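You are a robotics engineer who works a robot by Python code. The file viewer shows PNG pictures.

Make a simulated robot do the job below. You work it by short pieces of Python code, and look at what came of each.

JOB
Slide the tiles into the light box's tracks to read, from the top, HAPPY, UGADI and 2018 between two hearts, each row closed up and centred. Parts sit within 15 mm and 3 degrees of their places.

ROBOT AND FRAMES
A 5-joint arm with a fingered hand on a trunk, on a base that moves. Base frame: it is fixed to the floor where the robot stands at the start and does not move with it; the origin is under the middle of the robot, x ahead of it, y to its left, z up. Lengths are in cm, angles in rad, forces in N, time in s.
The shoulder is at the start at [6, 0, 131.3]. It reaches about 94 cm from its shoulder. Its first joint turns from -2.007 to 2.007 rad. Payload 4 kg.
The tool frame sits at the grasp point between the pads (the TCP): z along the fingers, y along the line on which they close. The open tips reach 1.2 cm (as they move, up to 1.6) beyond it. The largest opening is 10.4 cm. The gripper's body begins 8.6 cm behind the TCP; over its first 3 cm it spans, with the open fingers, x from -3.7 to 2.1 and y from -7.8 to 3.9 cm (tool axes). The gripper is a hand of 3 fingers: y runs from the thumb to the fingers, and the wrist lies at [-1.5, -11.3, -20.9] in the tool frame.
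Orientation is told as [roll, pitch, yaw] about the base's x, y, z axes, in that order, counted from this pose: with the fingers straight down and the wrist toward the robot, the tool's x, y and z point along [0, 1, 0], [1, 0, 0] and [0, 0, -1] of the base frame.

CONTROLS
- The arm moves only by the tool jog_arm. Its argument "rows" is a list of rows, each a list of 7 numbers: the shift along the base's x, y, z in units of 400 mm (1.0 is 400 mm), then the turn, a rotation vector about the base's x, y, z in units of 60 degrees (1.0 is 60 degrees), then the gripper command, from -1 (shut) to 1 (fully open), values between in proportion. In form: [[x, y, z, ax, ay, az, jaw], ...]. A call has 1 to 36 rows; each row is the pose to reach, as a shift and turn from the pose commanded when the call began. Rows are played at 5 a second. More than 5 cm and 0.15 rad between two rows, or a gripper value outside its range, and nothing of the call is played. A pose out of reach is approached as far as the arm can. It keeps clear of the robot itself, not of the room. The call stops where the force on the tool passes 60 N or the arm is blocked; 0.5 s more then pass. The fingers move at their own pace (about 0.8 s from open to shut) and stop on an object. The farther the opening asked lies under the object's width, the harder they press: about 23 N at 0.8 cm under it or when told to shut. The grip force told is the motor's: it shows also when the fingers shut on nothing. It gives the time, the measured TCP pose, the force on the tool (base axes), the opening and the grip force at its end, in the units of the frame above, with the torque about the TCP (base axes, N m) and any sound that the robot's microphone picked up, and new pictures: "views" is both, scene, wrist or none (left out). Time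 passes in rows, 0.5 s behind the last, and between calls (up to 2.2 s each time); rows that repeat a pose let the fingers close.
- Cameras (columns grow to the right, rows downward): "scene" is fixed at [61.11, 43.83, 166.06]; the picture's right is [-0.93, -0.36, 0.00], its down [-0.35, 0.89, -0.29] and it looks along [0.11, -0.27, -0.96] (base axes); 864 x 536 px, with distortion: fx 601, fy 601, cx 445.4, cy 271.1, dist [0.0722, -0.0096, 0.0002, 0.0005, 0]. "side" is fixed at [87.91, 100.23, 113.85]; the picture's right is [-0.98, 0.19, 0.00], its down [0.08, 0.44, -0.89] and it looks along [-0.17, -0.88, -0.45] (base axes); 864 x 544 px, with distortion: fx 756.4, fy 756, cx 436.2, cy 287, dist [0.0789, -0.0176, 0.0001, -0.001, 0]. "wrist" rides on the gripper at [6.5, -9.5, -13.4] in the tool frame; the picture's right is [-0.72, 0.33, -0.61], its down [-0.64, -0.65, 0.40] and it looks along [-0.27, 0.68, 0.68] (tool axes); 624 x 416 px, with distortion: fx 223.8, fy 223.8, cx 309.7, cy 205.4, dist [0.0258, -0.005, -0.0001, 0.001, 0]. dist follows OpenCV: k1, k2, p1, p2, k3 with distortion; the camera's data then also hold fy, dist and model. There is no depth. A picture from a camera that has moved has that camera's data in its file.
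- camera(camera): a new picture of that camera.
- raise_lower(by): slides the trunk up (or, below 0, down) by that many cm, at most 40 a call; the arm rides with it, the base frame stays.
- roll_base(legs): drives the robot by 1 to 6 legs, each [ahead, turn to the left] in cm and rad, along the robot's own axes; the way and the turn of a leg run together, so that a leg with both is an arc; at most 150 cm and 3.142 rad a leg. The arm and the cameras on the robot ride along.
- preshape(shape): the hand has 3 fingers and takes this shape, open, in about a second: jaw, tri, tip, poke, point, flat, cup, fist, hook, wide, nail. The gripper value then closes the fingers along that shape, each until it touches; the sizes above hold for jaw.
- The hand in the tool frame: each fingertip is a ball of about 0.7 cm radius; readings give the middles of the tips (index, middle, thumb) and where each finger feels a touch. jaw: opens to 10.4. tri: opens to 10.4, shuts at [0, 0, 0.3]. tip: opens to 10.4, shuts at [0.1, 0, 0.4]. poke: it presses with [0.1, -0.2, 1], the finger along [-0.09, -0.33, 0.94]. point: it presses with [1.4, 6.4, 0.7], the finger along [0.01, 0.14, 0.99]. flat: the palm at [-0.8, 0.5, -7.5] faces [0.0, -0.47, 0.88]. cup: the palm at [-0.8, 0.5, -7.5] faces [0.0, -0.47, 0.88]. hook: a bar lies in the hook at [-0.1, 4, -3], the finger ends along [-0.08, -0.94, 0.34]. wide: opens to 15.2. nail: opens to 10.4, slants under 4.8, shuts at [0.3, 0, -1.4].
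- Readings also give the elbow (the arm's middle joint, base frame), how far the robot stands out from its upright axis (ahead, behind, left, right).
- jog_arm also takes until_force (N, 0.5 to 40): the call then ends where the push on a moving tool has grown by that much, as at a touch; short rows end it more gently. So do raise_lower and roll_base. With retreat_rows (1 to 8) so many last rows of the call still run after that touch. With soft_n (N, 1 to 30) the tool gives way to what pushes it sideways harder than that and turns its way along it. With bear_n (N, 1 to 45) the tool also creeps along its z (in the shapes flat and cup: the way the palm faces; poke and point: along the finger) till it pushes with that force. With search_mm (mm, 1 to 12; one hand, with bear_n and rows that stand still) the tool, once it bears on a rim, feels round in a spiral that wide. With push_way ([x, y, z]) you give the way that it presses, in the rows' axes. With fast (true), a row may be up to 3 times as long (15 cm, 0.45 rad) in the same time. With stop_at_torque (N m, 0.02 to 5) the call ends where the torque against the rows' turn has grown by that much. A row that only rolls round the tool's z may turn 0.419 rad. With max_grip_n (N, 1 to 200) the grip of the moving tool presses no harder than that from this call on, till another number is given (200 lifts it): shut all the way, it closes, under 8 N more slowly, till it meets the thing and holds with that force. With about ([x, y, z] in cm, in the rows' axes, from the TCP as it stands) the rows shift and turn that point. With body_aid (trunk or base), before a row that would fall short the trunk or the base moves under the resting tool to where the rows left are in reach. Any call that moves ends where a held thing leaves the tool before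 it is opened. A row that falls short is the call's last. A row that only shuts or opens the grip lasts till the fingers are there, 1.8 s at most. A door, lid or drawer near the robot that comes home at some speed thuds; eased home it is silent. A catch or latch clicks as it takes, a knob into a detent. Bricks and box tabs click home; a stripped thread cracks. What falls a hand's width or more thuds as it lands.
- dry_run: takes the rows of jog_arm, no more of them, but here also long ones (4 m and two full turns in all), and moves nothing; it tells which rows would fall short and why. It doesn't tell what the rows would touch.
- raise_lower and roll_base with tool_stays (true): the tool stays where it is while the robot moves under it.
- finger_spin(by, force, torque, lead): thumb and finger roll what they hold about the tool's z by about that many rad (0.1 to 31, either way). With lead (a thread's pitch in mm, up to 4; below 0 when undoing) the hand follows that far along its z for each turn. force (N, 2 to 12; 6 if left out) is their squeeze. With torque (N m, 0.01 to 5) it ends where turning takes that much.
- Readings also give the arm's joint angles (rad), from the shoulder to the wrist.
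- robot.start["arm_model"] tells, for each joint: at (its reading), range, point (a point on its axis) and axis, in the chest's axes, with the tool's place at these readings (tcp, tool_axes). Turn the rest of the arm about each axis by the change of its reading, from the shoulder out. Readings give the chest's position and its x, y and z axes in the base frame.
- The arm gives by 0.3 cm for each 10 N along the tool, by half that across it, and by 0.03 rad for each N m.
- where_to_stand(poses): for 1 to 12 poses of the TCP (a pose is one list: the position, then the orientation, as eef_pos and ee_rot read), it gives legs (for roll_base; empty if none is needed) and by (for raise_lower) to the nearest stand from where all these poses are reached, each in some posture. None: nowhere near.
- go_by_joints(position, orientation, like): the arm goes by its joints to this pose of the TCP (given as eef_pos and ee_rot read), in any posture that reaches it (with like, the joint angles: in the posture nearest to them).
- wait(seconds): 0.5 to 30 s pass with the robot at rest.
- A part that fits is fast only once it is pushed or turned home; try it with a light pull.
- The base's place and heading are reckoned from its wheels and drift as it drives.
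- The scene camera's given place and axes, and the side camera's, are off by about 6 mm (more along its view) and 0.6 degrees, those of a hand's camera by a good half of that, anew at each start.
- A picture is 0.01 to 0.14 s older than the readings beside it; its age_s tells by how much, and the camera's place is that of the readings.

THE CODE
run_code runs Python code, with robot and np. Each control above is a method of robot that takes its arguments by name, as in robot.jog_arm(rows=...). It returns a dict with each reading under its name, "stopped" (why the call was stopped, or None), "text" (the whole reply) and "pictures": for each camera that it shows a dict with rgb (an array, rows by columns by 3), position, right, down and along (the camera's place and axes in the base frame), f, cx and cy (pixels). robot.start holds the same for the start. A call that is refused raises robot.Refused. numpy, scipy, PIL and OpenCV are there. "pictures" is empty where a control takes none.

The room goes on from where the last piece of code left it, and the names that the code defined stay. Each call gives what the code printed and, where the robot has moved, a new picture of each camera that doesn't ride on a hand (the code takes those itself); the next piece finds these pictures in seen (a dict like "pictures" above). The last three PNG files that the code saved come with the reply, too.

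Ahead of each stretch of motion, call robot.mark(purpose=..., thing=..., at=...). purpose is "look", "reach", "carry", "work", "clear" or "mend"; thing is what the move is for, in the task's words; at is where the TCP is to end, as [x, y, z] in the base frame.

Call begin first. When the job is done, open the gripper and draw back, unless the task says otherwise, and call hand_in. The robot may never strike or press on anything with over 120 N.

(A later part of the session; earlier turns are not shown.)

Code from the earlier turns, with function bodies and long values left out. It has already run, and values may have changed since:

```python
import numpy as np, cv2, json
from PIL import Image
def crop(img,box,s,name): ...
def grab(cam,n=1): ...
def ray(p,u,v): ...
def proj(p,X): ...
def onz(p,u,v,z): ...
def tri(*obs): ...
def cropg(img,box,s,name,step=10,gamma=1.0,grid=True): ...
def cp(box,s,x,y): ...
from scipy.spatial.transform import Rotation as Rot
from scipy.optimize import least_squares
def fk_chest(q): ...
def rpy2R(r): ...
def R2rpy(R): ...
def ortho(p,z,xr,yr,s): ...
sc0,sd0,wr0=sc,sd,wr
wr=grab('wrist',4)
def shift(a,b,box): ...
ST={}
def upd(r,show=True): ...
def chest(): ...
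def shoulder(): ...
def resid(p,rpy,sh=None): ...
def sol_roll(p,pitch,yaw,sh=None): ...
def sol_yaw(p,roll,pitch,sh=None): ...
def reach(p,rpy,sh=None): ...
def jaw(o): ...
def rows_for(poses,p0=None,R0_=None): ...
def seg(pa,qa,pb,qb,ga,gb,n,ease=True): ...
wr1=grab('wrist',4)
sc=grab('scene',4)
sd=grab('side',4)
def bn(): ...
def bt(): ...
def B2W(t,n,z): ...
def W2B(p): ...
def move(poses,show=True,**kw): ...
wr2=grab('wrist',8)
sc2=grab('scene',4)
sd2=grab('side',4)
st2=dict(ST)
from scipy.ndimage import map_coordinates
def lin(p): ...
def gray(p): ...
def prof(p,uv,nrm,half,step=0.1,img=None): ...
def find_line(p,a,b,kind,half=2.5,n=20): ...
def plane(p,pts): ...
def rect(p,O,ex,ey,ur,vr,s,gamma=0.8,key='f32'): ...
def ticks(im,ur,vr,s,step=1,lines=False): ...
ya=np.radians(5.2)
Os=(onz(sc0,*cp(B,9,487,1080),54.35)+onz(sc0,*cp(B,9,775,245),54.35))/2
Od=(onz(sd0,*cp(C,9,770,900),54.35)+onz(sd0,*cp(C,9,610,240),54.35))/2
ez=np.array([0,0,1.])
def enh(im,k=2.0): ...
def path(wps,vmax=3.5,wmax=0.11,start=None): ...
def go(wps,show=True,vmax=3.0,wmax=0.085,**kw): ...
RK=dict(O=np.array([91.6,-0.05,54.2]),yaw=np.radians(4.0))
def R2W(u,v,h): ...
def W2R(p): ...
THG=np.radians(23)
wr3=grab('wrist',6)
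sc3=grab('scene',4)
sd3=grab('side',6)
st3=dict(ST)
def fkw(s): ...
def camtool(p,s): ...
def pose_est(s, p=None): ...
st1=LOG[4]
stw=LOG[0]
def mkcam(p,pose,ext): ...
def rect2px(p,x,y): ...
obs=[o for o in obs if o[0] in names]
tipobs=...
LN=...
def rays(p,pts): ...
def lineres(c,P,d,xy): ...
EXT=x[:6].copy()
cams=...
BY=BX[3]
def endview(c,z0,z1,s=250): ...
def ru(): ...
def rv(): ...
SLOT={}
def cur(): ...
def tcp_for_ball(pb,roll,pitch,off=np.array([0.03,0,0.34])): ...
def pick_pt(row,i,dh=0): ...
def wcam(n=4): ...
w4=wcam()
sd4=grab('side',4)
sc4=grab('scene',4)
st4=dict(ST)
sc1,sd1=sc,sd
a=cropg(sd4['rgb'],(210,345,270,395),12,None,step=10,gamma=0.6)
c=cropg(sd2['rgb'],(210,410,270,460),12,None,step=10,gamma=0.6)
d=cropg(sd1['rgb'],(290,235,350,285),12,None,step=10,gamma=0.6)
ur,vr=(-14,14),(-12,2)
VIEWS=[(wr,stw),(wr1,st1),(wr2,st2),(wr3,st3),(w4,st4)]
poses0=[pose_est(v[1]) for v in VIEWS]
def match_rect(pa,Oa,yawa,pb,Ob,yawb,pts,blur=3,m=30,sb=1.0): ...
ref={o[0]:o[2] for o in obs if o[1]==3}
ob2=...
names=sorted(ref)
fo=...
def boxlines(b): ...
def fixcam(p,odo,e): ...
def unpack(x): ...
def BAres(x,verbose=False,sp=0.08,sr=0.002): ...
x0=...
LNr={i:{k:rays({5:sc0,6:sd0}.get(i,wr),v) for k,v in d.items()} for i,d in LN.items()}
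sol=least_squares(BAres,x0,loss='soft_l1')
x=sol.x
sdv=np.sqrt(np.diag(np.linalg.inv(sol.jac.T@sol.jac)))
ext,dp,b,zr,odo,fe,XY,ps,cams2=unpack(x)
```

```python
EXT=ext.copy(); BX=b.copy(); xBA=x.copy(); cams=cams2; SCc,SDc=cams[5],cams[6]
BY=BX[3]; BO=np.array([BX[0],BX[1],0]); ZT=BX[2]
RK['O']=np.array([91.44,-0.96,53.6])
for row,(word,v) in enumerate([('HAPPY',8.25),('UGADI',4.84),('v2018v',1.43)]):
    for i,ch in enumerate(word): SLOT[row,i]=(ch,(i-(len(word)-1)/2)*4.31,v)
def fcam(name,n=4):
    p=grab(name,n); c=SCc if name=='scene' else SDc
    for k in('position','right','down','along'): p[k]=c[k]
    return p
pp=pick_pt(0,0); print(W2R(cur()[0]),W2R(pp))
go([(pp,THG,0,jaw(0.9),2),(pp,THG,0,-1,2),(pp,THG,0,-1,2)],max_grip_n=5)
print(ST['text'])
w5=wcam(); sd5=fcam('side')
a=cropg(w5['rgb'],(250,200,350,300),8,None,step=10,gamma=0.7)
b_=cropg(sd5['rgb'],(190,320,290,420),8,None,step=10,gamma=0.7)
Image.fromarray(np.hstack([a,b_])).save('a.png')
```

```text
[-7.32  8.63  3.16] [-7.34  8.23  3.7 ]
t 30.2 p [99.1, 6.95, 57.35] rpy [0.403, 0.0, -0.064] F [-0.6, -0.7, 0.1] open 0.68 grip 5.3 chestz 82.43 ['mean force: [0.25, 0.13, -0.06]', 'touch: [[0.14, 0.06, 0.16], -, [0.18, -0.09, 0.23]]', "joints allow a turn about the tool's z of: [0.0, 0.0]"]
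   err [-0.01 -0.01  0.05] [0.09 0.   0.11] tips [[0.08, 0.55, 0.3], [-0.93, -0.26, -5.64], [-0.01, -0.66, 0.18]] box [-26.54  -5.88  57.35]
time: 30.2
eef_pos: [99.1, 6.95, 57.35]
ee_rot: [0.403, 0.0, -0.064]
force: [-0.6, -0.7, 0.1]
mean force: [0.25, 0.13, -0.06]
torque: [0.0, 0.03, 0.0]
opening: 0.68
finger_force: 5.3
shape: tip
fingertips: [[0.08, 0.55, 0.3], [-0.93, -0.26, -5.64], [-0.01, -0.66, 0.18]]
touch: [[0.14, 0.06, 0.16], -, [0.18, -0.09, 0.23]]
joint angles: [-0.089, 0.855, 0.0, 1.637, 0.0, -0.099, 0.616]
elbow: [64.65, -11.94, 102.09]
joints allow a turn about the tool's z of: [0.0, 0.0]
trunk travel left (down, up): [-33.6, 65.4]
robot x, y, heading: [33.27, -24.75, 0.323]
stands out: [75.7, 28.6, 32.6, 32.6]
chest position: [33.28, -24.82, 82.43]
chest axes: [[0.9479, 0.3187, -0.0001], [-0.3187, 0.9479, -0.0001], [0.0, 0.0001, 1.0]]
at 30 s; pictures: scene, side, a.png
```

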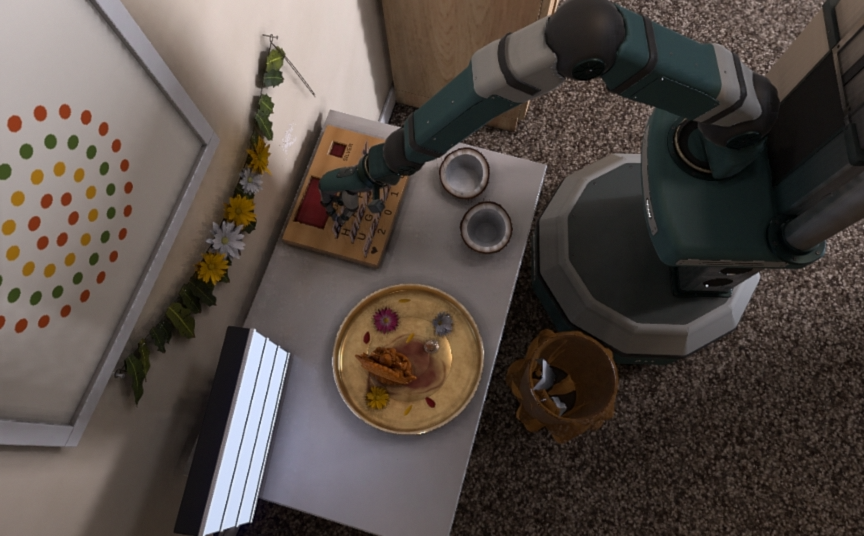

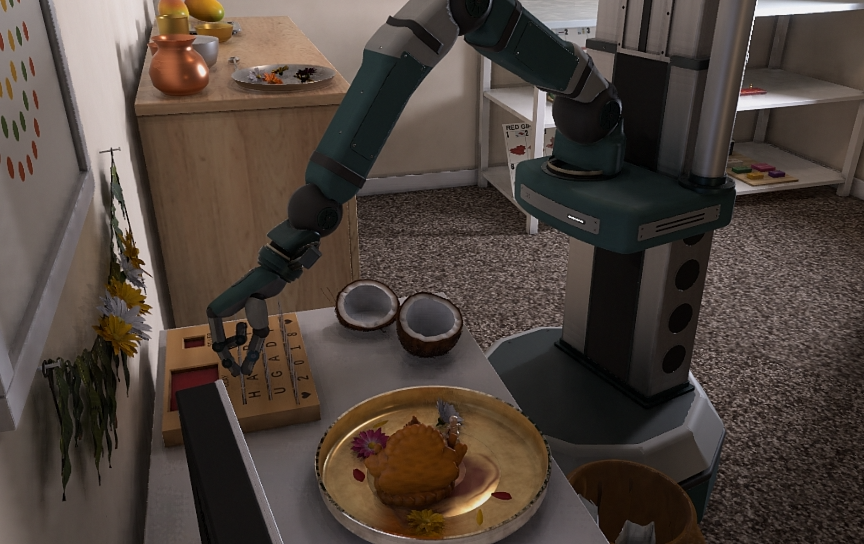

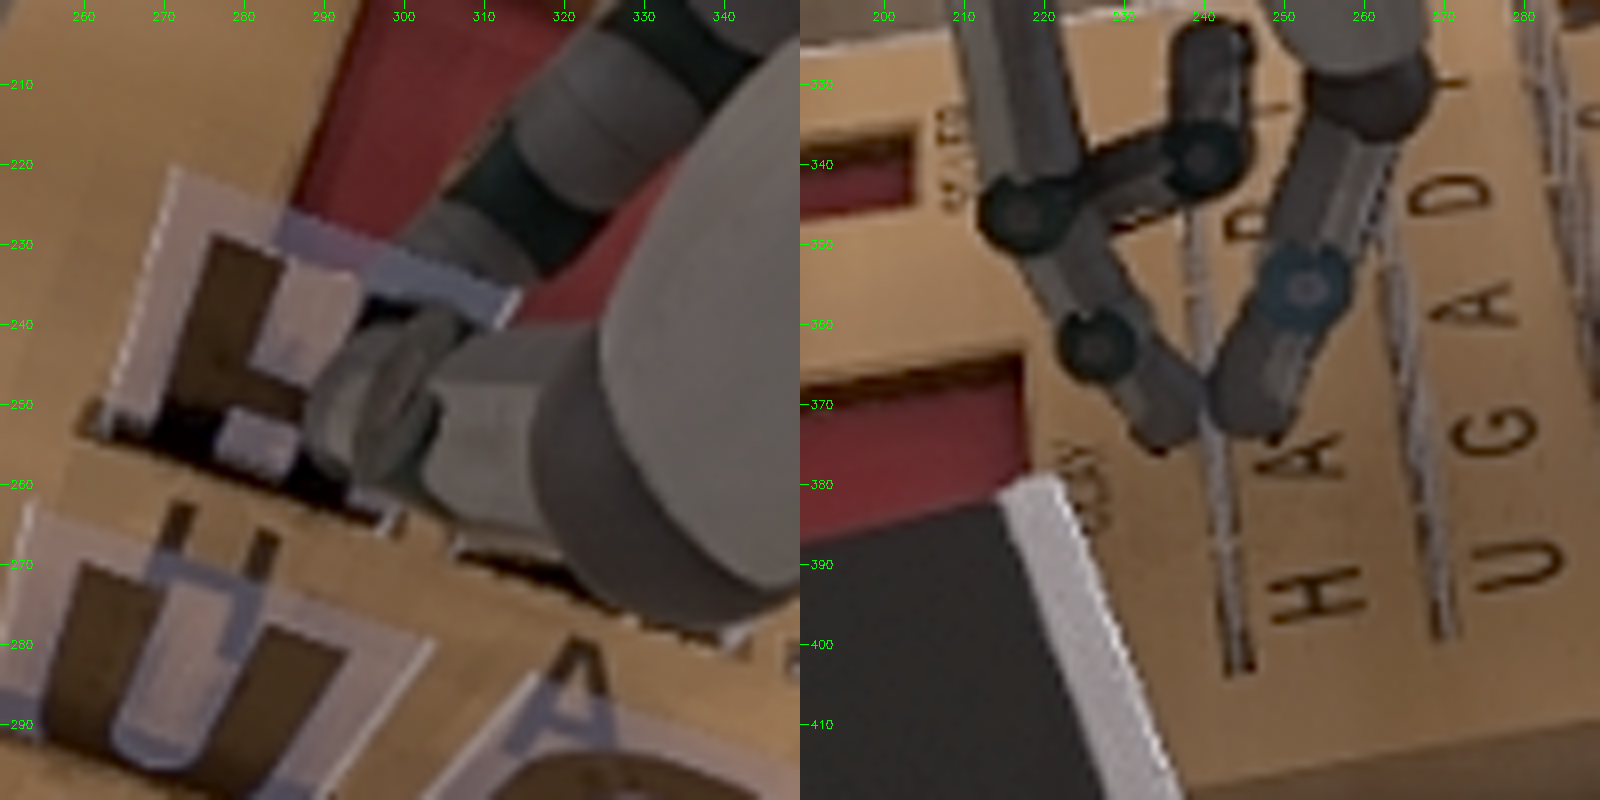

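```python
pm=B2W(-13,-0.6,71.0)
robot.mark(purpose='carry',thing='tile H to the top track',at=B2W(-0.9,-0.1,71.5).tolist())
go([(pp+[0,0,2.6],THG,0,-1,3),(pp+[-0.1,1.5,6],THG,0,-1,2),(pm,THG,0,-1,6)])
w6=wcam(8); sd6=fcam('side',8); sc6=fcam('scene',8)
cropg(w6['rgb'],(240,200,340,300),10,'a.png',step=10,gamma=0.7)
P_=cur()[0]
u,v=proj(sd6,P_)[0].astype(int); a=cropg(sd6['rgb'],(u-25,v-25,u+25,v+55),12,None,step=10,gamma=0.7)
u,v=proj(sc6,P_)[0].astype(int); b_=cropg(sc6['rgb'],(u-30,v-25,u+30,v+55),12,None,step=10,gamma=0.7)
Image.fromarray(np.hstack([a,b_])).save('b.png')
```

```text
t 32.9 p [101.53, 21.29, 70.94] rpy [0.4, 0.004, 0.097] F [-0.2, 0.9, -0.6] open 0.77 grip 5.6 chestz 82.43 ['touch: [[0.03, -0.02, 0.23], -, [0.1, -0.1, 0.2]]', "joints allow a turn about the tool's z of: [0.0, 0.0]"]
   err [ 0.24 -0.03 -0.06] [-0.08  0.23  0.05] tips [[0.08, 0.55, 0.3], [-0.86, -0.16, -5.68], [0.06, -0.73, -0.02]] box [-13.08  -0.38  70.94]
at 33 s; pictures: scene, side, a.png, b.png
```

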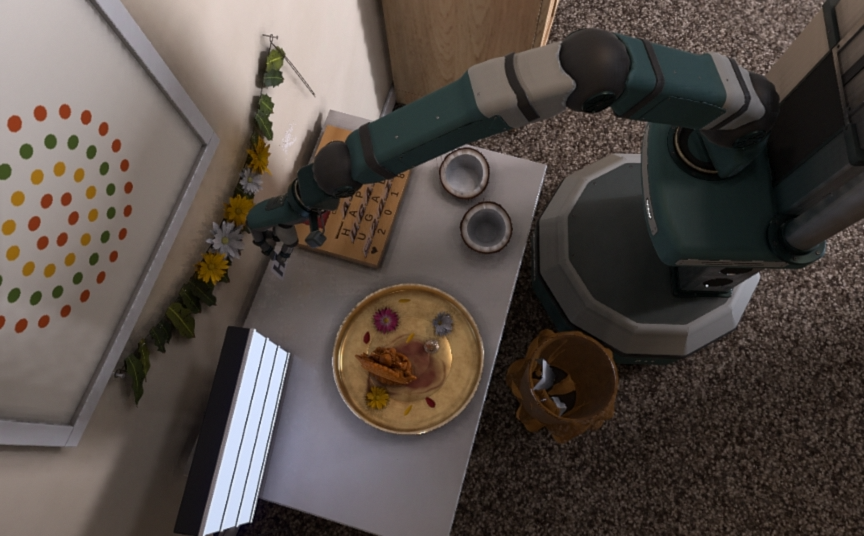

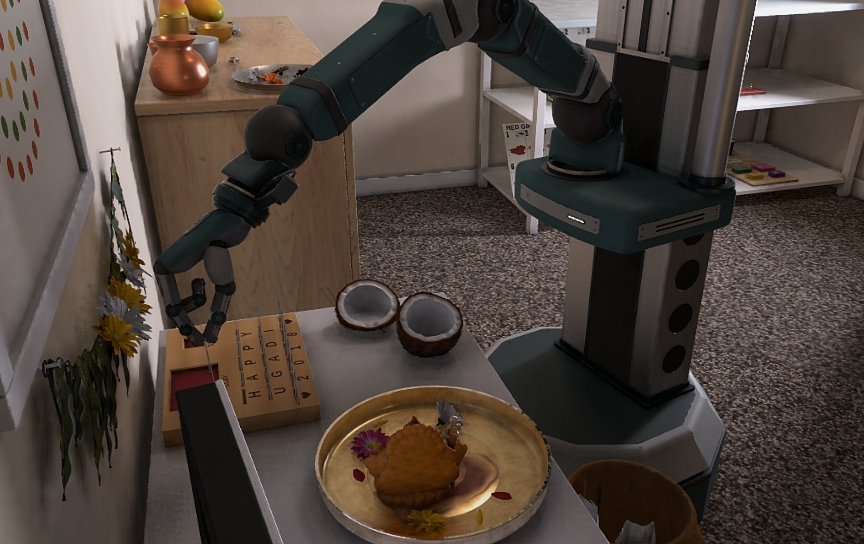

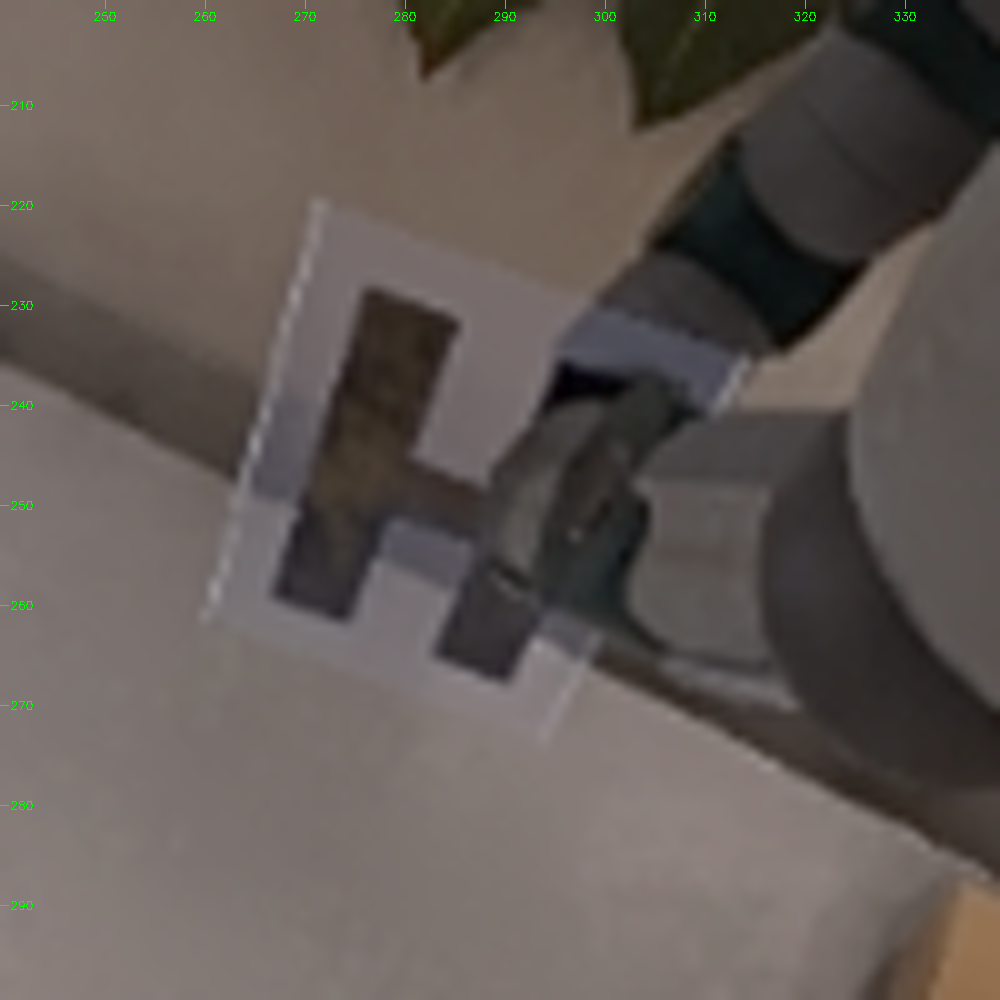

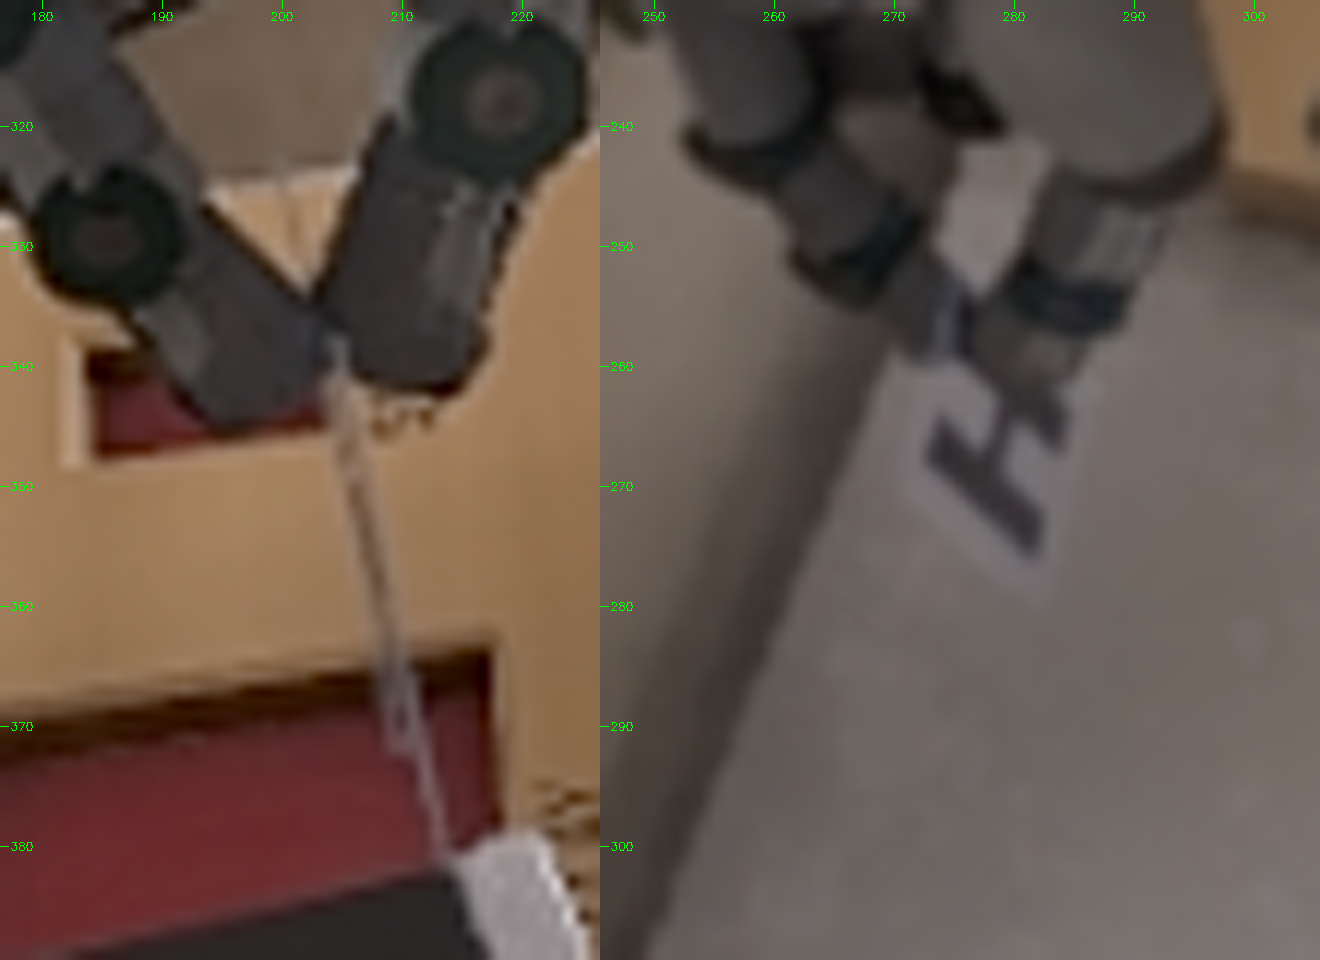

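```python
RT0=rpy2R([THG,0,0])   # hand frame at grip roll, yaw 0
def tile_frame(tp,pose):
    # tp: [a,b,c, roll,pitch,yaw]; origin = tile centre; axes: l (left), n (back), up
    P,R=pose; A=R@RT0.T   # 'upright' frame riding with the hand: x=back, y=left, z=up
    Q=A@Rot.from_euler('xyz',tp[3:6]).as_matrix()
    return P+A@np.array(tp[:3]),Q
def tile_corners(tp,pose,W,H):
    c,Q=tile_frame(tp,pose); return np.array([c+Q@np.array([0,sx*W/2,sz*H/2]) for sx,sz in((1,1),(-1,1),(1,-1),(-1,-1))])
pose6=cur()
def r_(x):
    Cn=tile_corners(x[:6],pose6,x[6],x[7]); o=[(proj(w6,Cn)-np.array([(271.3,219),(314.3,234.7),(260,261.8),(294,273.6)])).ravel()/0.3]
    o.append((proj(sd6,Cn[[0,1,3]])+x[8:10]-np.array([(204.5,337.3),(199.8,323),(209.8,372.2)])).ravel()/np.array([.25,.6]*3))
    o.append((proj(sc6,Cn[[0,1,2]])+x[10:12]-np.array([(270,268.7),(274.5,252.5),(281.7,280)])).ravel()/0.6)
    o.append(x[8:12]/0.6); return np.concatenate(o)
s6=least_squares(r_,np.r_[0,1.2,-2.2,0,0,0,3.5,6.6,0,0,0,0]); print(s6.x[:3],np.degrees(s6.x[3:6]),s6.x[6:],s6.fun)
print(np.sqrt(np.diag(np.linalg.inv(s6.jac.T@s6.jac)))*[1,1,1,57,57,57,1,1,1,1,1,1])
c,Q=tile_frame(s6.x[:6],pose6); P,R=pose6; print('pinch in tile frame',Q.T@(P+R@np.array([0.08,-0.05,0.2])-c))
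print(W2B(tile_corners(s6.x[:6],pose6,*s6.x[6:8])))
ur,vr=(-3,3),(-4.5,4.5)
Image.fromarray(ticks(rect(w6,c,-Q[:,1],-Q[:,2],ur,vr,110,0.7),ur,vr,110,0.5)).save('a.png')
```

```text
[-0.23  1.18 -1.86] [-1.02  1.99  6.3 ] [3.4  6.64 0.01 0.44 0.28 0.5 ] [ 0.18  0.05 -0.89  0.31  1.01 -0.57 -0.58  0.32  0.77  0.1  -0.97 -0.63  0.19 -0.21 -0.75  1.61 -0.29 -3.95  0.57  1.51  0.01  0.74  0.47  0.83]
[0.04 0.01 0.07 0.22 0.3  0.39 0.03 0.07 0.33 0.52 0.32 0.31]
pinch in tile frame [ 0.   -1.07  1.69]
[[-10.06  -0.35  72.39]
 [-13.46  -0.39  72.45]
 [-10.19  -0.61  65.75]
 [-13.58  -0.65  65.82]]
at 33 s; pictures: a.png
```

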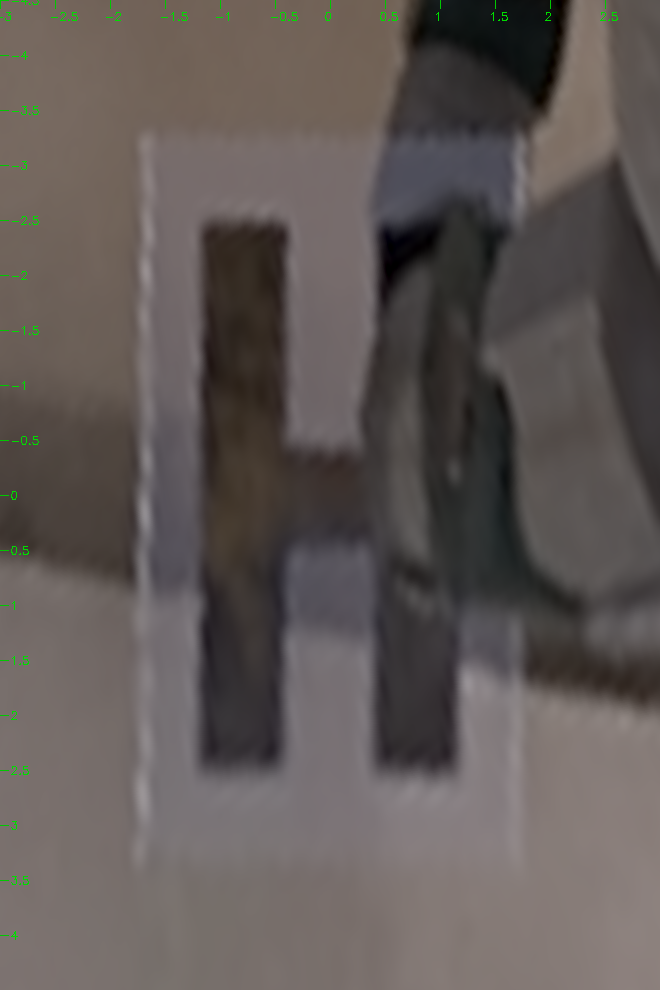

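```python
TW,TH=3.42,6.62
PINCH=np.array([0.08,-0.05,0.2])
def chan(c,kind):
    f=c['f32']
    if kind=='gray': im=f.mean(2)
    elif kind=='blue': im=f[...,2]
    return cv2.GaussianBlur(im,(0,0),0.55)
def sample_edge(c,A,Bp,kind,half,n,img,avg=2.0,minc=1.0):
    """search along the normal of the projected segment; normal points to the right of A->B in the picture"""
    out=[]; s=np.arange(-half,half+1e-6,0.1)
    for f in (np.linspace(0,1,n) if np.isscalar(n) else n):
        X=A+(Bp-A)*f; uv=proj(c,[X,X+(Bp-A)*0.01]); d=uv[1]-uv[0]; d/=np.linalg.norm(d); nr=np.array([-d[1],d[0]]); u=uv[0]
        if not(4<u[0]<img.shape[1]-5 and 4<u[1]<img.shape[0]-5): continue
        if (X-c['position'])@c['along']<2: continue
        pts=u[None,None]+s[None,:,None]*nr+np.linspace(-avg,avg,5)[:,None,None]*d
        v=map_coordinates(img,[pts[...,1],pts[...,0]],order=1,mode='nearest').mean(0)
        if kind in('dark','bright'):
            vv=v if kind=='bright' else -v; k=13
            g=np.zeros_like(vv); g[k:-k]=vv[k:-k]-np.maximum(vv[:-2*k],vv[2*k:])*0.3-0.35*(vv[:-2*k]+vv[2*k:])
        else:
            g=np.zeros_like(v); g[5:-5]=(v[10:]-v[:-10]); g=g if kind=='up' else (-g if kind=='down' else np.abs(g))
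        i=int(np.argmax(g))
        if g[i]<minc: continue
        lo=i; hi=i
        while lo>0 and g[lo-1]>0.5*g[i]: lo-=1
        while hi<len(g)-1 and g[hi+1]>0.5*g[i]: hi+=1
        w=g[lo:hi+1]-0.5*g[i]; out.append(u+nr*(w@s[lo:hi+1])/w.sum())
    return np.array(out).reshape(-1,2)
def fit_tile(c,tp0,free=False,halfs=(3.5,2.6),show=None,pose=None):
    pose=c['pose'] if pose is None else pose; img=chan(c,'blue'); tp=np.array(tp0,float); wh=np.array([TW,TH])
    for half in halfs:
        TL,TR,BL,BR=tile_corners(tp,pose,*wh)
        E=[(0,2,sample_edge(c,TL,BL,'bright',half+0.8,np.linspace(.08,.9,9),img)),(1,3,sample_edge(c,TR,BR,'bright',half+0.8,[.03,.06,.8,.87,.94],img,1.2)),
           (0,1,sample_edge(c,TL,TR,'up',half,[.12,.22,.32,.42,.52,.75,.82,.9],img)),(2,3,sample_edge(c,BL,BR,'down',half-0.5,np.linspace(.12,.88,8),img,minc=0.7))]
        Er=[(i,j,rays(c,p)) for i,j,p in E if len(p)]
        def f(x):
            w=x[6:8] if free else wh; Cn=tile_corners(x[:6],pose,*w); o=[lineres(c,Cn[i],Cn[j]-Cn[i],xy)/0.2 for i,j,xy in Er]
            cc,Q=tile_frame(x[:6],pose); o.append([Q[:,0]@(pose[0]+pose[1]@PINCH-cc)/0.01]); o.append((x[3:6]-tp0[3:6])/0.2); return np.concatenate(o)
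        so=least_squares(f,np.r_[tp,wh] if free else tp,loss='soft_l1'); tp=so.x[:6]
        if free: wh=so.x[6:8]
    rms=float(np.sqrt(np.mean((so.fun[:-4]*0.2)**2)))
    cc,Q=tile_frame(tp,pose); pin=Q.T@(pose[0]+pose[1]@PINCH-cc)
    print('tile: in-plane %.1f tilt %.1f yaw %.1f | pinch %.2f from right, %.2f from top | rms %.2f n'%(*np.degrees(tp[3:]),wh[0]/2+pin[1],wh[1]/2-pin[2],rms),[len(e[2]) for e in E], wh if free else '')
    c['tpts']=np.vstack([e[2] for e in E]); c['trms']=rms
    return tp
def overlay(c,box,s,segs=(),pts=(),gamma=0.7):
    im=cropg(c['rgb'],box,s,None,gamma=gamma); T=lambda u:(int(round(((u[0]-box[0]+0.5)*s-0.5)*16)),int(round(((u[1]-box[1]+0.5)*s-0.5)*16)))
    for A,Bp,col in segs:
        uv=proj(c,[A+(Bp-A)*f for f in np.linspace(0,1,41)])
        for i in range(0,40,2): cv2.line(im,T(uv[i]),T(uv[i+1]),col,1,cv2.LINE_AA,4)
    for u in pts: cv2.circle(im,T(u),32,(255,0,0),-1,cv2.LINE_AA,4)
    return im
def tilesegs(tp,pose,col=(0,255,0)):
    Cn=tile_corners(tp,pose,TW,TH); return [(Cn[i],Cn[j],col) for i,j in((0,1),(0,2),(1,3),(2,3))]
tp=fit_tile(w6,s6.x[:6],free=True); tp=fit_tile(w6,tp); print(tp[:3])
Image.fromarray(overlay(w6,(250,210,330,285),12,tilesegs(tp,pose6),w6['tpts'])).save('a.png')
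Cn=tile_corners(tp,pose6,TW,TH); print(proj(sd6,Cn),proj(sc6,Cn))
cropg(w6['rgb'],(0,0,624,416),2,'b.png',step=40,gamma=0.8)
```

```text
tile: in-plane -0.6 tilt 1.1 yaw 6.2 | pinch 0.64 from right, 1.59 from top | rms 0.06 n [9, 5, 8, 8] [3.38 6.8 ]
tile: in-plane -0.7 tilt 2.0 yaw 6.0 | pinch 0.67 from right, 1.55 from top | rms 0.20 n [9, 5, 8, 8] 
[-0.21  1.16 -1.93]
[[204.49 337.38]
 [199.52 322.65]
 [214.87 387.89]
 [209.79 372.07]] [[269.29 269.09]
 [274.22 249.49]
 [281.66 280.5 ]
 [286.19 261.97]]
at 33 s; pictures: a.png, b.png
```

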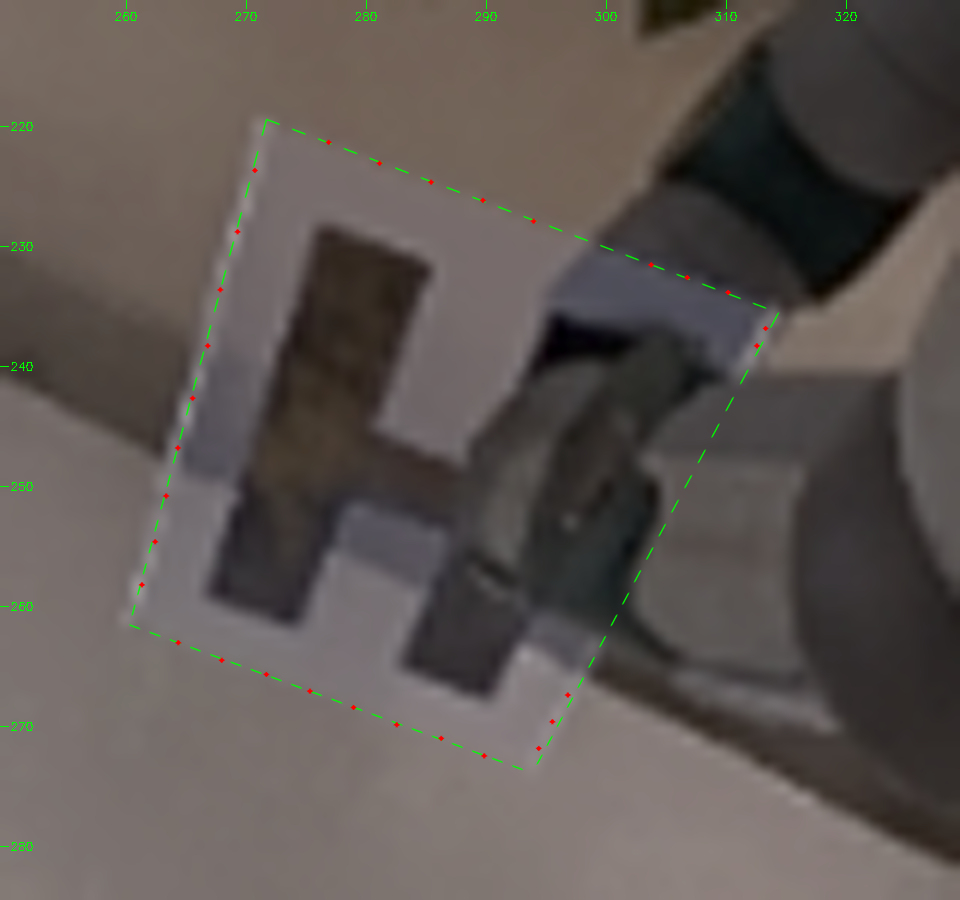

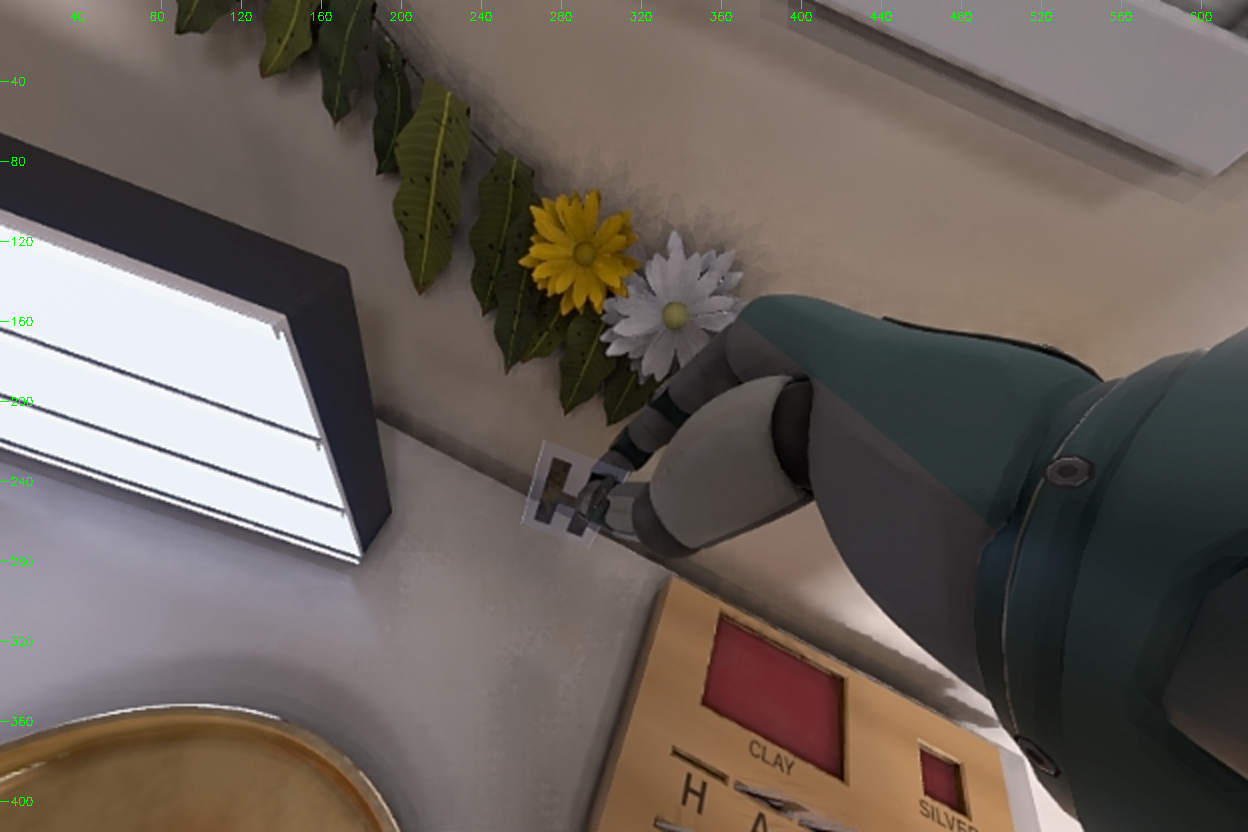

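```python
TW,TH=3.385,6.62
BP=dict(W=BX[4],D=BX[5],pit=BX[6],zl=BX[7],gl=BX[8],zb=BX[9])
BOX=[np.array([BX[0],BX[1],BX[2]]),Rot.from_euler('z',BX[3]).as_matrix()]   # origin (face, right end, table), axes n,t,up
BOXref=[BOX[0].copy(),BOX[1].copy()]
def bw(t,n,z,box=None):
    O,Q=BOX if box is None else box; return O+Q@np.array([n,t,z])
def wb(p,box=None):
    O,Q=BOX if box is None else box; return ((np.array(p)-O)@Q)[...,[1,0,2]]
def floor_z(k): return 0.40+k*BP['pit']     # k=0 bottom .. 2 top
def boxsegs(box,tmax=22):
    Hb=3*BP['pit']+0.4; gl=BP['gl']; f=lambda *a:bw(*a,box); L={}
    for k in range(3): z=BP['zl']+k*BP['pit']; L['d%d'%k]=(f(tmax,-(gl-0.07),z),f(0.8,-(gl-0.07),z),'dark')
    L['top']=(f(tmax,-gl,Hb),f(0.8,-gl,Hb),'up'); L['topback']=(f(tmax,BP['D'],Hb),f(0.6,BP['D'],Hb),'down')
    L['bot']=(f(tmax,-gl,BP['zb']),f(0.8,-gl,BP['zb']),'down')
    L['back']=(f(0,BP['D'],Hb-0.8),f(0,BP['D'],0.8),'down')
    for k in range(3): L['face%d'%k]=(f(0,0,floor_z(k)+5.6),f(0,0,floor_z(k)+1.3),'up')
    L['topR']=(f(0,BP['D']-0.4,Hb),f(0,0.8,Hb),'down')
    L['left']=(f(BP['W'],0,Hb-1.5),f(BP['W'],0,1.5),'down')
    return L
def fit_box(c,skip=(),halfs=(4,2.2),show=True,setit=True,loose=0.3):
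    img=chan(c,'gray'); O0,Q0=BOXref[0].copy(),BOXref[1].copy(); cb=wb(c['position']); piv=np.array([0,0,14.])
    def mk(x):
        Q=Q0@Rot.from_rotvec(x[3:]).as_matrix(); return [O0+Q0@piv+Q0@x[:3]-Q@piv,Q]
    x=np.zeros(6); skip=set(skip)
    if cb[0]>-0.6: skip|={'back'}
    else: skip|={'topR'}
    if cb[2]<22.5: skip|={'top','topback','topR'}
    for half in halfs:
        L=boxsegs(mk(x)); E={}
        for k,(A,Bp,kind) in L.items():
            if k in skip: continue
            fr=np.linspace(0,1,5) if k[:4] in('face','topR') else 1-np.linspace(0,1,16)**1.7
            p=sample_edge(c,A,Bp,kind,half+(1.2 if kind=='dark' else 0),fr,img,minc=10)
            if len(p)>1: E[k]=p
        Er={k:rays(c,p) for k,p in E.items()}
        def f(x,ret=False):
            L=boxsegs(mk(x)); o={k:lineres(c,L[k][0],L[k][1]-L[k][0],xy) for k,xy in Er.items()}
            if ret: return o
            return np.concatenate([e/(0.15 if k[0]=='d' else 0.25)/np.sqrt(max(1,len(e)/4)) for k,e in o.items()]+[x/np.array([loose,loose,0.07,0.0018,0.0018,0.01])])
        so=least_squares(f,x,loss='soft_l1'); x=so.x
    box=mk(x); c['bpts']=np.vstack(list(E.values())); c['box']=box; c['bx']=x
    if show: print('box: dn %.2f dt %.2f dz %.2f rot'%tuple(x[:3]),np.degrees(x[3:]),{k:round(float(np.median(e)),2) for k,e in f(x,True).items()})
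    if setit: BOX[:]=box
    return box
def tile_state(tp,pose,show=True,row=2):
    Cn=wb(tile_corners(tp,pose,TW,TH)); Cn[:,2]-=floor_z(row); TL,TR,BL,BR=Cn
    beta=np.degrees(np.arctan2(BL[0]-TL[0],TL[2]-BL[2])); e=np.degrees(np.arctan2(TR[1]+BR[1]-TL[1]-BL[1],TL[0]+BL[0]-TR[0]-BR[0]))
    pin=wb(pose[0]+pose[1]@PINCH)-[0,0,floor_z(row)]
    if show: print('  BL',BL,'TL',TL,'pinch',pin,'beta %.1f toe-out %.1f'%(beta,e))
    return dict(TL=TL,BL=BL,TR=TR,BR=BR,beta=beta,e=e,pin=pin)
def hand_for(tp,row,t,n,z,beta,dn_top=0.0,pin_n=None):
    def f(x):
        q=sol_yaw(x[:3],x[3],x[4]); s=tile_state(tp,(x[:3],rpy2R(q)),False,row)
        return [s['BL'][0]-t,(s['BL'][1]-n) if pin_n is None else (s['pin'][1]-pin_n),s['BL'][2]-z,(s['beta']-beta)*0.1,s['TL'][1]-s['BL'][1]-dn_top]
    x=least_squares(f,np.r_[bw(t-3,0,floor_z(row)+5),THG+np.radians(beta),0]).x
    return x[:3],x[3],x[4]
tp=fit_tile(w6,tp); fit_box(w6); tile_state(tp,w6['pose'])
for a in [(-0.5,-0.45,0.55,7),(0.45,0,0.5,7),(0.45,0,0.05,7),(0.6,-0.03,0.02,1.5),(1.95,-0.1,0.03,0)]:
    h=hand_for(tp,2,*a); q=sol_yaw(*h); print(a,wb(h[0]),np.degrees(q),round(reach(h[0],q),1)); tile_state(tp,(h[0],rpy2R(q)))
Image.fromarray(overlay(w6,(0,60,220,300),5,[(a,b,(0,255,0)) for a,b,k in boxsegs(BOX).values()],w6['bpts'],1.0)).save('a.png')
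```

```text
tile: in-plane -0.6 tilt 1.9 yaw 6.2 | pinch 0.65 from right, 1.56 from top | rms 0.10 n [9, 5, 8, 8] 
box: dn 0.10 dt -0.00 dz -0.06 rot [-0.   -0.06  0.1 ] {'d0': -0.02, 'd1': -0.18, 'd2': -0.03, 'top': 0.28, 'topback': -0.09, 'bot': 0.66, 'back': 0.08, 'face0': -0.1, 'face1': 0.06, 'face2': 0.04}
  BL [-10.18  -0.71  -0.08] TL [-10.11  -0.46   6.53] pinch [-12.86  -0.57   5.01] beta -0.6 toe-out -1.0
(-0.5, -0.45, 0.55, 7) [-4.01 -0.49 20.08] [30.75 -1.    5.06] 64.4
  BL [-0.5  -0.45  0.55] TL [-1.31 -0.45  7.12] pinch [-3.83 -0.52  5.24] beta 7.0 toe-out -1.3
(0.45, 0, 0.5, 7) [-3.06 -0.02 20.03] [30.76 -1.05  5.54] 65.2
  BL [ 0.45 -0.    0.5 ] TL [-0.36  0.    7.07] pinch [-2.88 -0.04  5.19] beta 7.0 toe-out -0.8
(0.45, 0, 0.05, 7) [-3.06 -0.02 19.58] [30.76 -1.05  5.54] 65.2
  BL [0.45 0.   0.05] TL [-0.36 -0.    6.62] pinch [-2.88 -0.04  4.74] beta 7.0 toe-out -0.8
(0.6, -0.03, 0.02, 1.5) [-2.42  0.22 19.86] [25.31 -1.88 11.  ] 66.7
  BL [ 0.6  -0.03  0.02] TL [ 0.43 -0.03  6.64] pinch [-2.26  0.18  5.01] beta 1.5 toe-out 4.5
(1.95, -0.1, 0.03, 0) [-0.92  0.27 19.95] [23.8  -1.92 13.35] 67.8
  BL [ 1.95 -0.1   0.03] TL [ 1.95 -0.1   6.65] pinch [-0.77  0.22  5.09] beta 0.0 toe-out 6.8
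at 33 s; pictures: a.png
```

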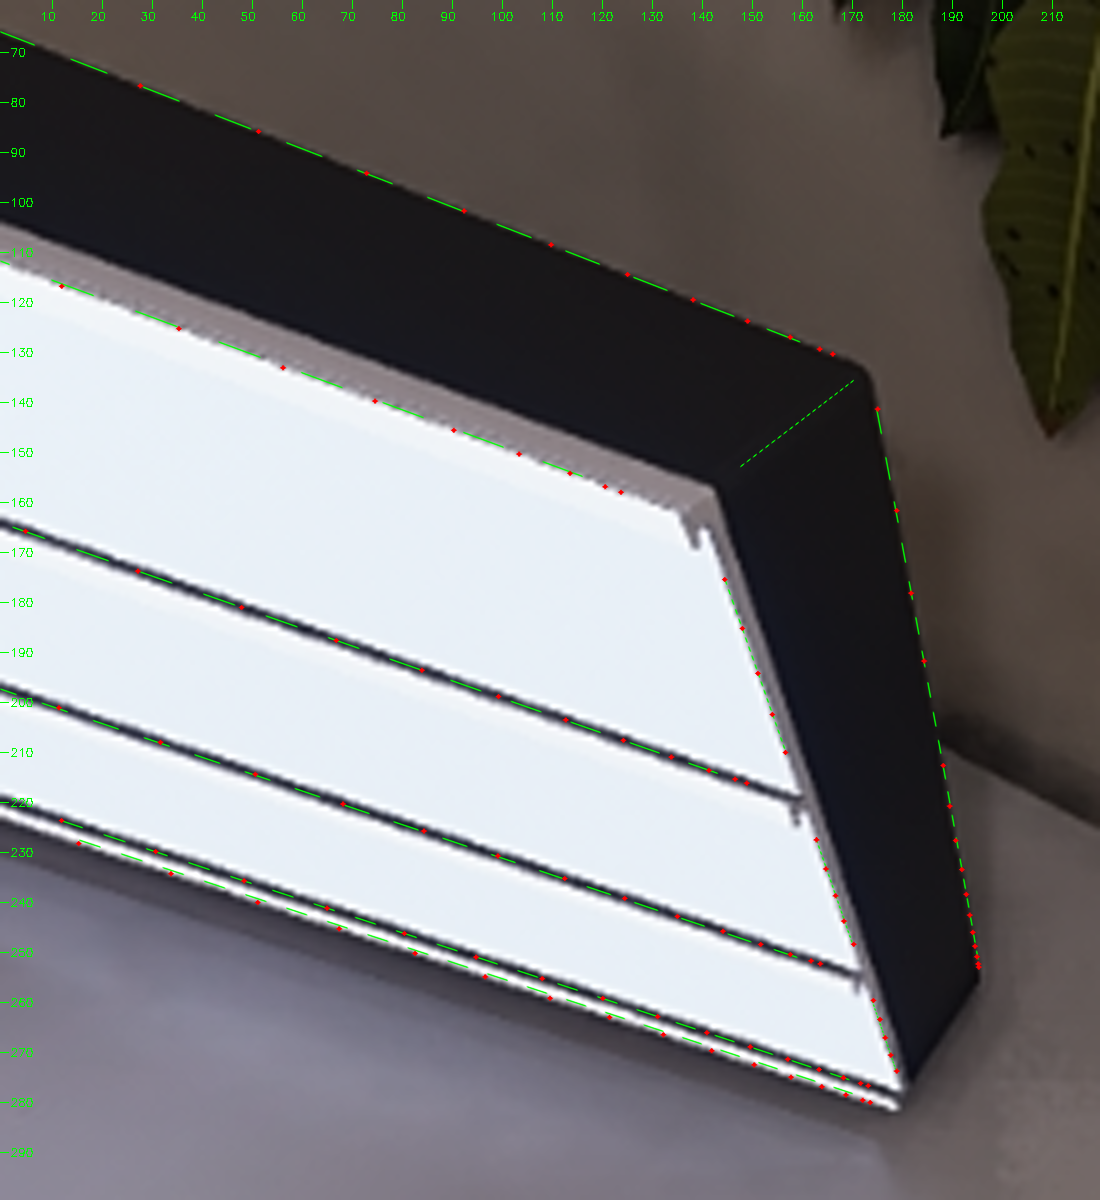

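```python
BP.update(g=0.21,gl=0.36,zl=0.66,zb=0.0,web=0.40,dif=0.3)
def floor_z(k): return BP['web']+k*BP['pit']
def boxsegs(box,cam=None,tmax=22):
    Hb=3*BP['pit']+BP['web']; gl=BP['gl']; f=lambda *a:bw(*a,box); L={}
    cb=wb(cam['position'],box) if cam is not None else np.array([0,-10,20.])
    for k in range(3):
        z=BP['zl']+k*BP['pit']; te=(cb[2]-z)/(-cb[1]); a=np.array([-BP['g'],z]); b=np.array([0,floor_z(k)])
        far=b if BP['g']*te>z-floor_z(k) else a; m=(far+np.array([-gl,z]))/2
        L['d%d'%k]=(f(tmax,*m),f(0.8,*m),'dark')
    L['top']=(f(tmax,-gl,Hb),f(0.8,-gl,Hb),'up'); L['topback']=(f(tmax,BP['D'],Hb),f(0.9,BP['D'],Hb),'down'); L['topdif']=(f(tmax,BP['dif'],Hb),f(0.8,BP['dif'],Hb),'up')
    L['bot']=(f(tmax,-gl,BP['zb']),f(0.8,-gl,BP['zb']),'down')
    L['back']=(f(0,BP['D'],Hb-0.8),f(0,BP['D'],0.8),'down')
    for k in range(3): L['face%d'%k]=(f(0,0,floor_z(k)+5.6),f(0,0,floor_z(k)+1.3),'up')
    L['topR']=(f(0,BP['D']-0.6,Hb),f(0,0.8,Hb),'down')
    L['left']=(f(BP['W'],0,Hb-1.5),f(BP['W'],0,1.5),'down')
    return L
def box_edges(c,box,half,skip=()):
    img=chan(c,'gray'); cb=wb(c['position'],box); skip=set(skip)
    skip|={'back'} if cb[0]>-0.9 else {'topR'}
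    if cb[2]<24: skip|={'top','topback','topR','topdif'}
    E={}
    for k,(A,Bp,kind) in boxsegs(box,c).items():
        if k in skip: continue
        fr=np.linspace(0,1,5) if k[:4] in('face','topR') else 1-np.linspace(0,1,16)**1.7
        p=sample_edge(c,A,Bp,kind,half+(1.2 if kind=='dark' else 0),fr,img,minc=10)
        if len(p)>1: E[k]=p
    return E
# joint refit of the profile over the close wrist views
VW=[(w6,w6['pose']),(cams[1],ps[1]),(cams[2],ps[2]),(cams[3],ps[3]),(mkcam(w4,ps[4],EXT),ps[4])]
EE=[{k:rays(c,p) for k,p in box_edges(c,BOXref if i else BOX,2.2,skip=('topback','topdif','top') if i>1 else ()).items()} for i,(c,_) in enumerate(VW)]
keys=['D','pit','zl','gl','dif','W','zb']
def rs(x,ret=False):
    BP.update(dict(zip(keys,x[4:11]))); BP['g']=BP['gl']-0.15; BP['web']=BP['zl']-0.27
    box=[x[:3],Rot.from_euler('z',x[3]).as_matrix()]; o=[]; det=[]
    for i,((c,(P,R)),E) in enumerate(zip(VW,EE)):
        d=x[11+6*i:17+6*i]; cc=mkcam(c,(P+d[:3],Rot.from_rotvec(d[3:]).as_matrix()@R),EXT); L=boxsegs(box,cc); dd={}
        for k,xy in E.items():
            e=lineres(cc,L[k][0],L[k][1]-L[k][0],xy); o.append(e/(0.12 if k[0]=='d' else 0.2)/np.sqrt(max(1,len(e)/4))); dd[k]=round(float(np.median(e)),2)
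        o.append(d/np.array([.06]*3+[.0015]*3)); det.append(dd)
    o.append([(x[10])/0.02,(x[6]-0.67)/0.08])
    return det if ret else np.concatenate(o)
so=least_squares(rs,np.r_[BX[:4],[BP[k] for k in keys],np.zeros(30)],loss='soft_l1'); xb=so.x
for d in rs(xb,True): print(d)
print(xb[:3],np.degrees(xb[3]),{k:round(float(v),3) for k,v in BP.items()},np.sqrt(np.diag(np.linalg.inv(so.jac.T@so.jac)))[:11]); print(xb[11:].reshape(-1,6)*[1,1,1,57,57,57])
bxx=[xb[:3],Rot.from_euler('z',xb[3]).as_matrix()]
cs_=[mkcam(c,(P+d[:3],Rot.from_rotvec(d[3:]).as_matrix()@R),EXT) for (c,(P,R)),d in zip(VW,xb[11:].reshape(-1,6))]
def endview(c,box,z0,z1,s=250):
    ur,vr=(-0.7,0.6),(-z1,-z0)
    return ticks(rect(c,box[0],box[1][:,0],-box[1][:,2],ur,vr,s,1.0),ur,vr,s,0.2)
Image.fromarray(np.hstack([endview(cs_[0],bxx,20,22.5),endview(cs_[0],bxx,13.3,15.8),endview(cs_[2],bxx,13.3,15.8),endview(cs_[3],bxx,6.2,8.7),endview(cs_[4],bxx,6.2,8.7)])).save('a.png')
```

```text
{'d0': -0.04, 'd1': -0.11, 'd2': 0.17, 'top': -0.26, 'topback': 0.04, 'topdif': 0.01, 'bot': 0.18, 'back': 0.1, 'face0': -0.14, 'face1': 0.03, 'face2': 0.03}
{'d0': -0.06, 'd1': -0.05, 'd2': 0.22, 'top': -0.3, 'topback': 0.06, 'topdif': -0.06, 'bot': 0.04, 'back': 0.23, 'face0': -0.09, 'face1': -0.1, 'face2': -0.18, 'left': -0.04}
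{'d0': 0.07, 'd1': -0.16, 'd2': 0.02, 'bot': 0.05, 'back': -0.32, 'face0': 0.06, 'face1': 0.21, 'face2': 0.07}
{'d0': 0.05, 'bot': -0.16, 'back': -0.03, 'face0': 0.06}
{'back': 0.01}
[99.11 34.2  50.88] 12.67240398041128 {'W': 29.873, 'D': 3.831, 'pit': 7.192, 'zl': 0.767, 'gl': 0.373, 'zb': -0.004, 'g': 0.223, 'web': 0.497, 'dif': 0.288} [0.05 0.06 0.11 0.   0.02 0.02 0.03 0.02 0.02 0.12 0.02]
[[-0.04  0.03 -0.02  0.05  0.01 -0.04]
 [-0.02  0.02  0.02 -0.04 -0.   -0.  ]
 [ 0.01 -0.01  0.02  0.07 -0.13  0.06]
 [ 0.03 -0.02 -0.02 -0.03  0.01 -0.  ]
 [ 0.02 -0.01  0.   -0.   -0.01 -0.02]]
at 33 s; pictures: a.png
```

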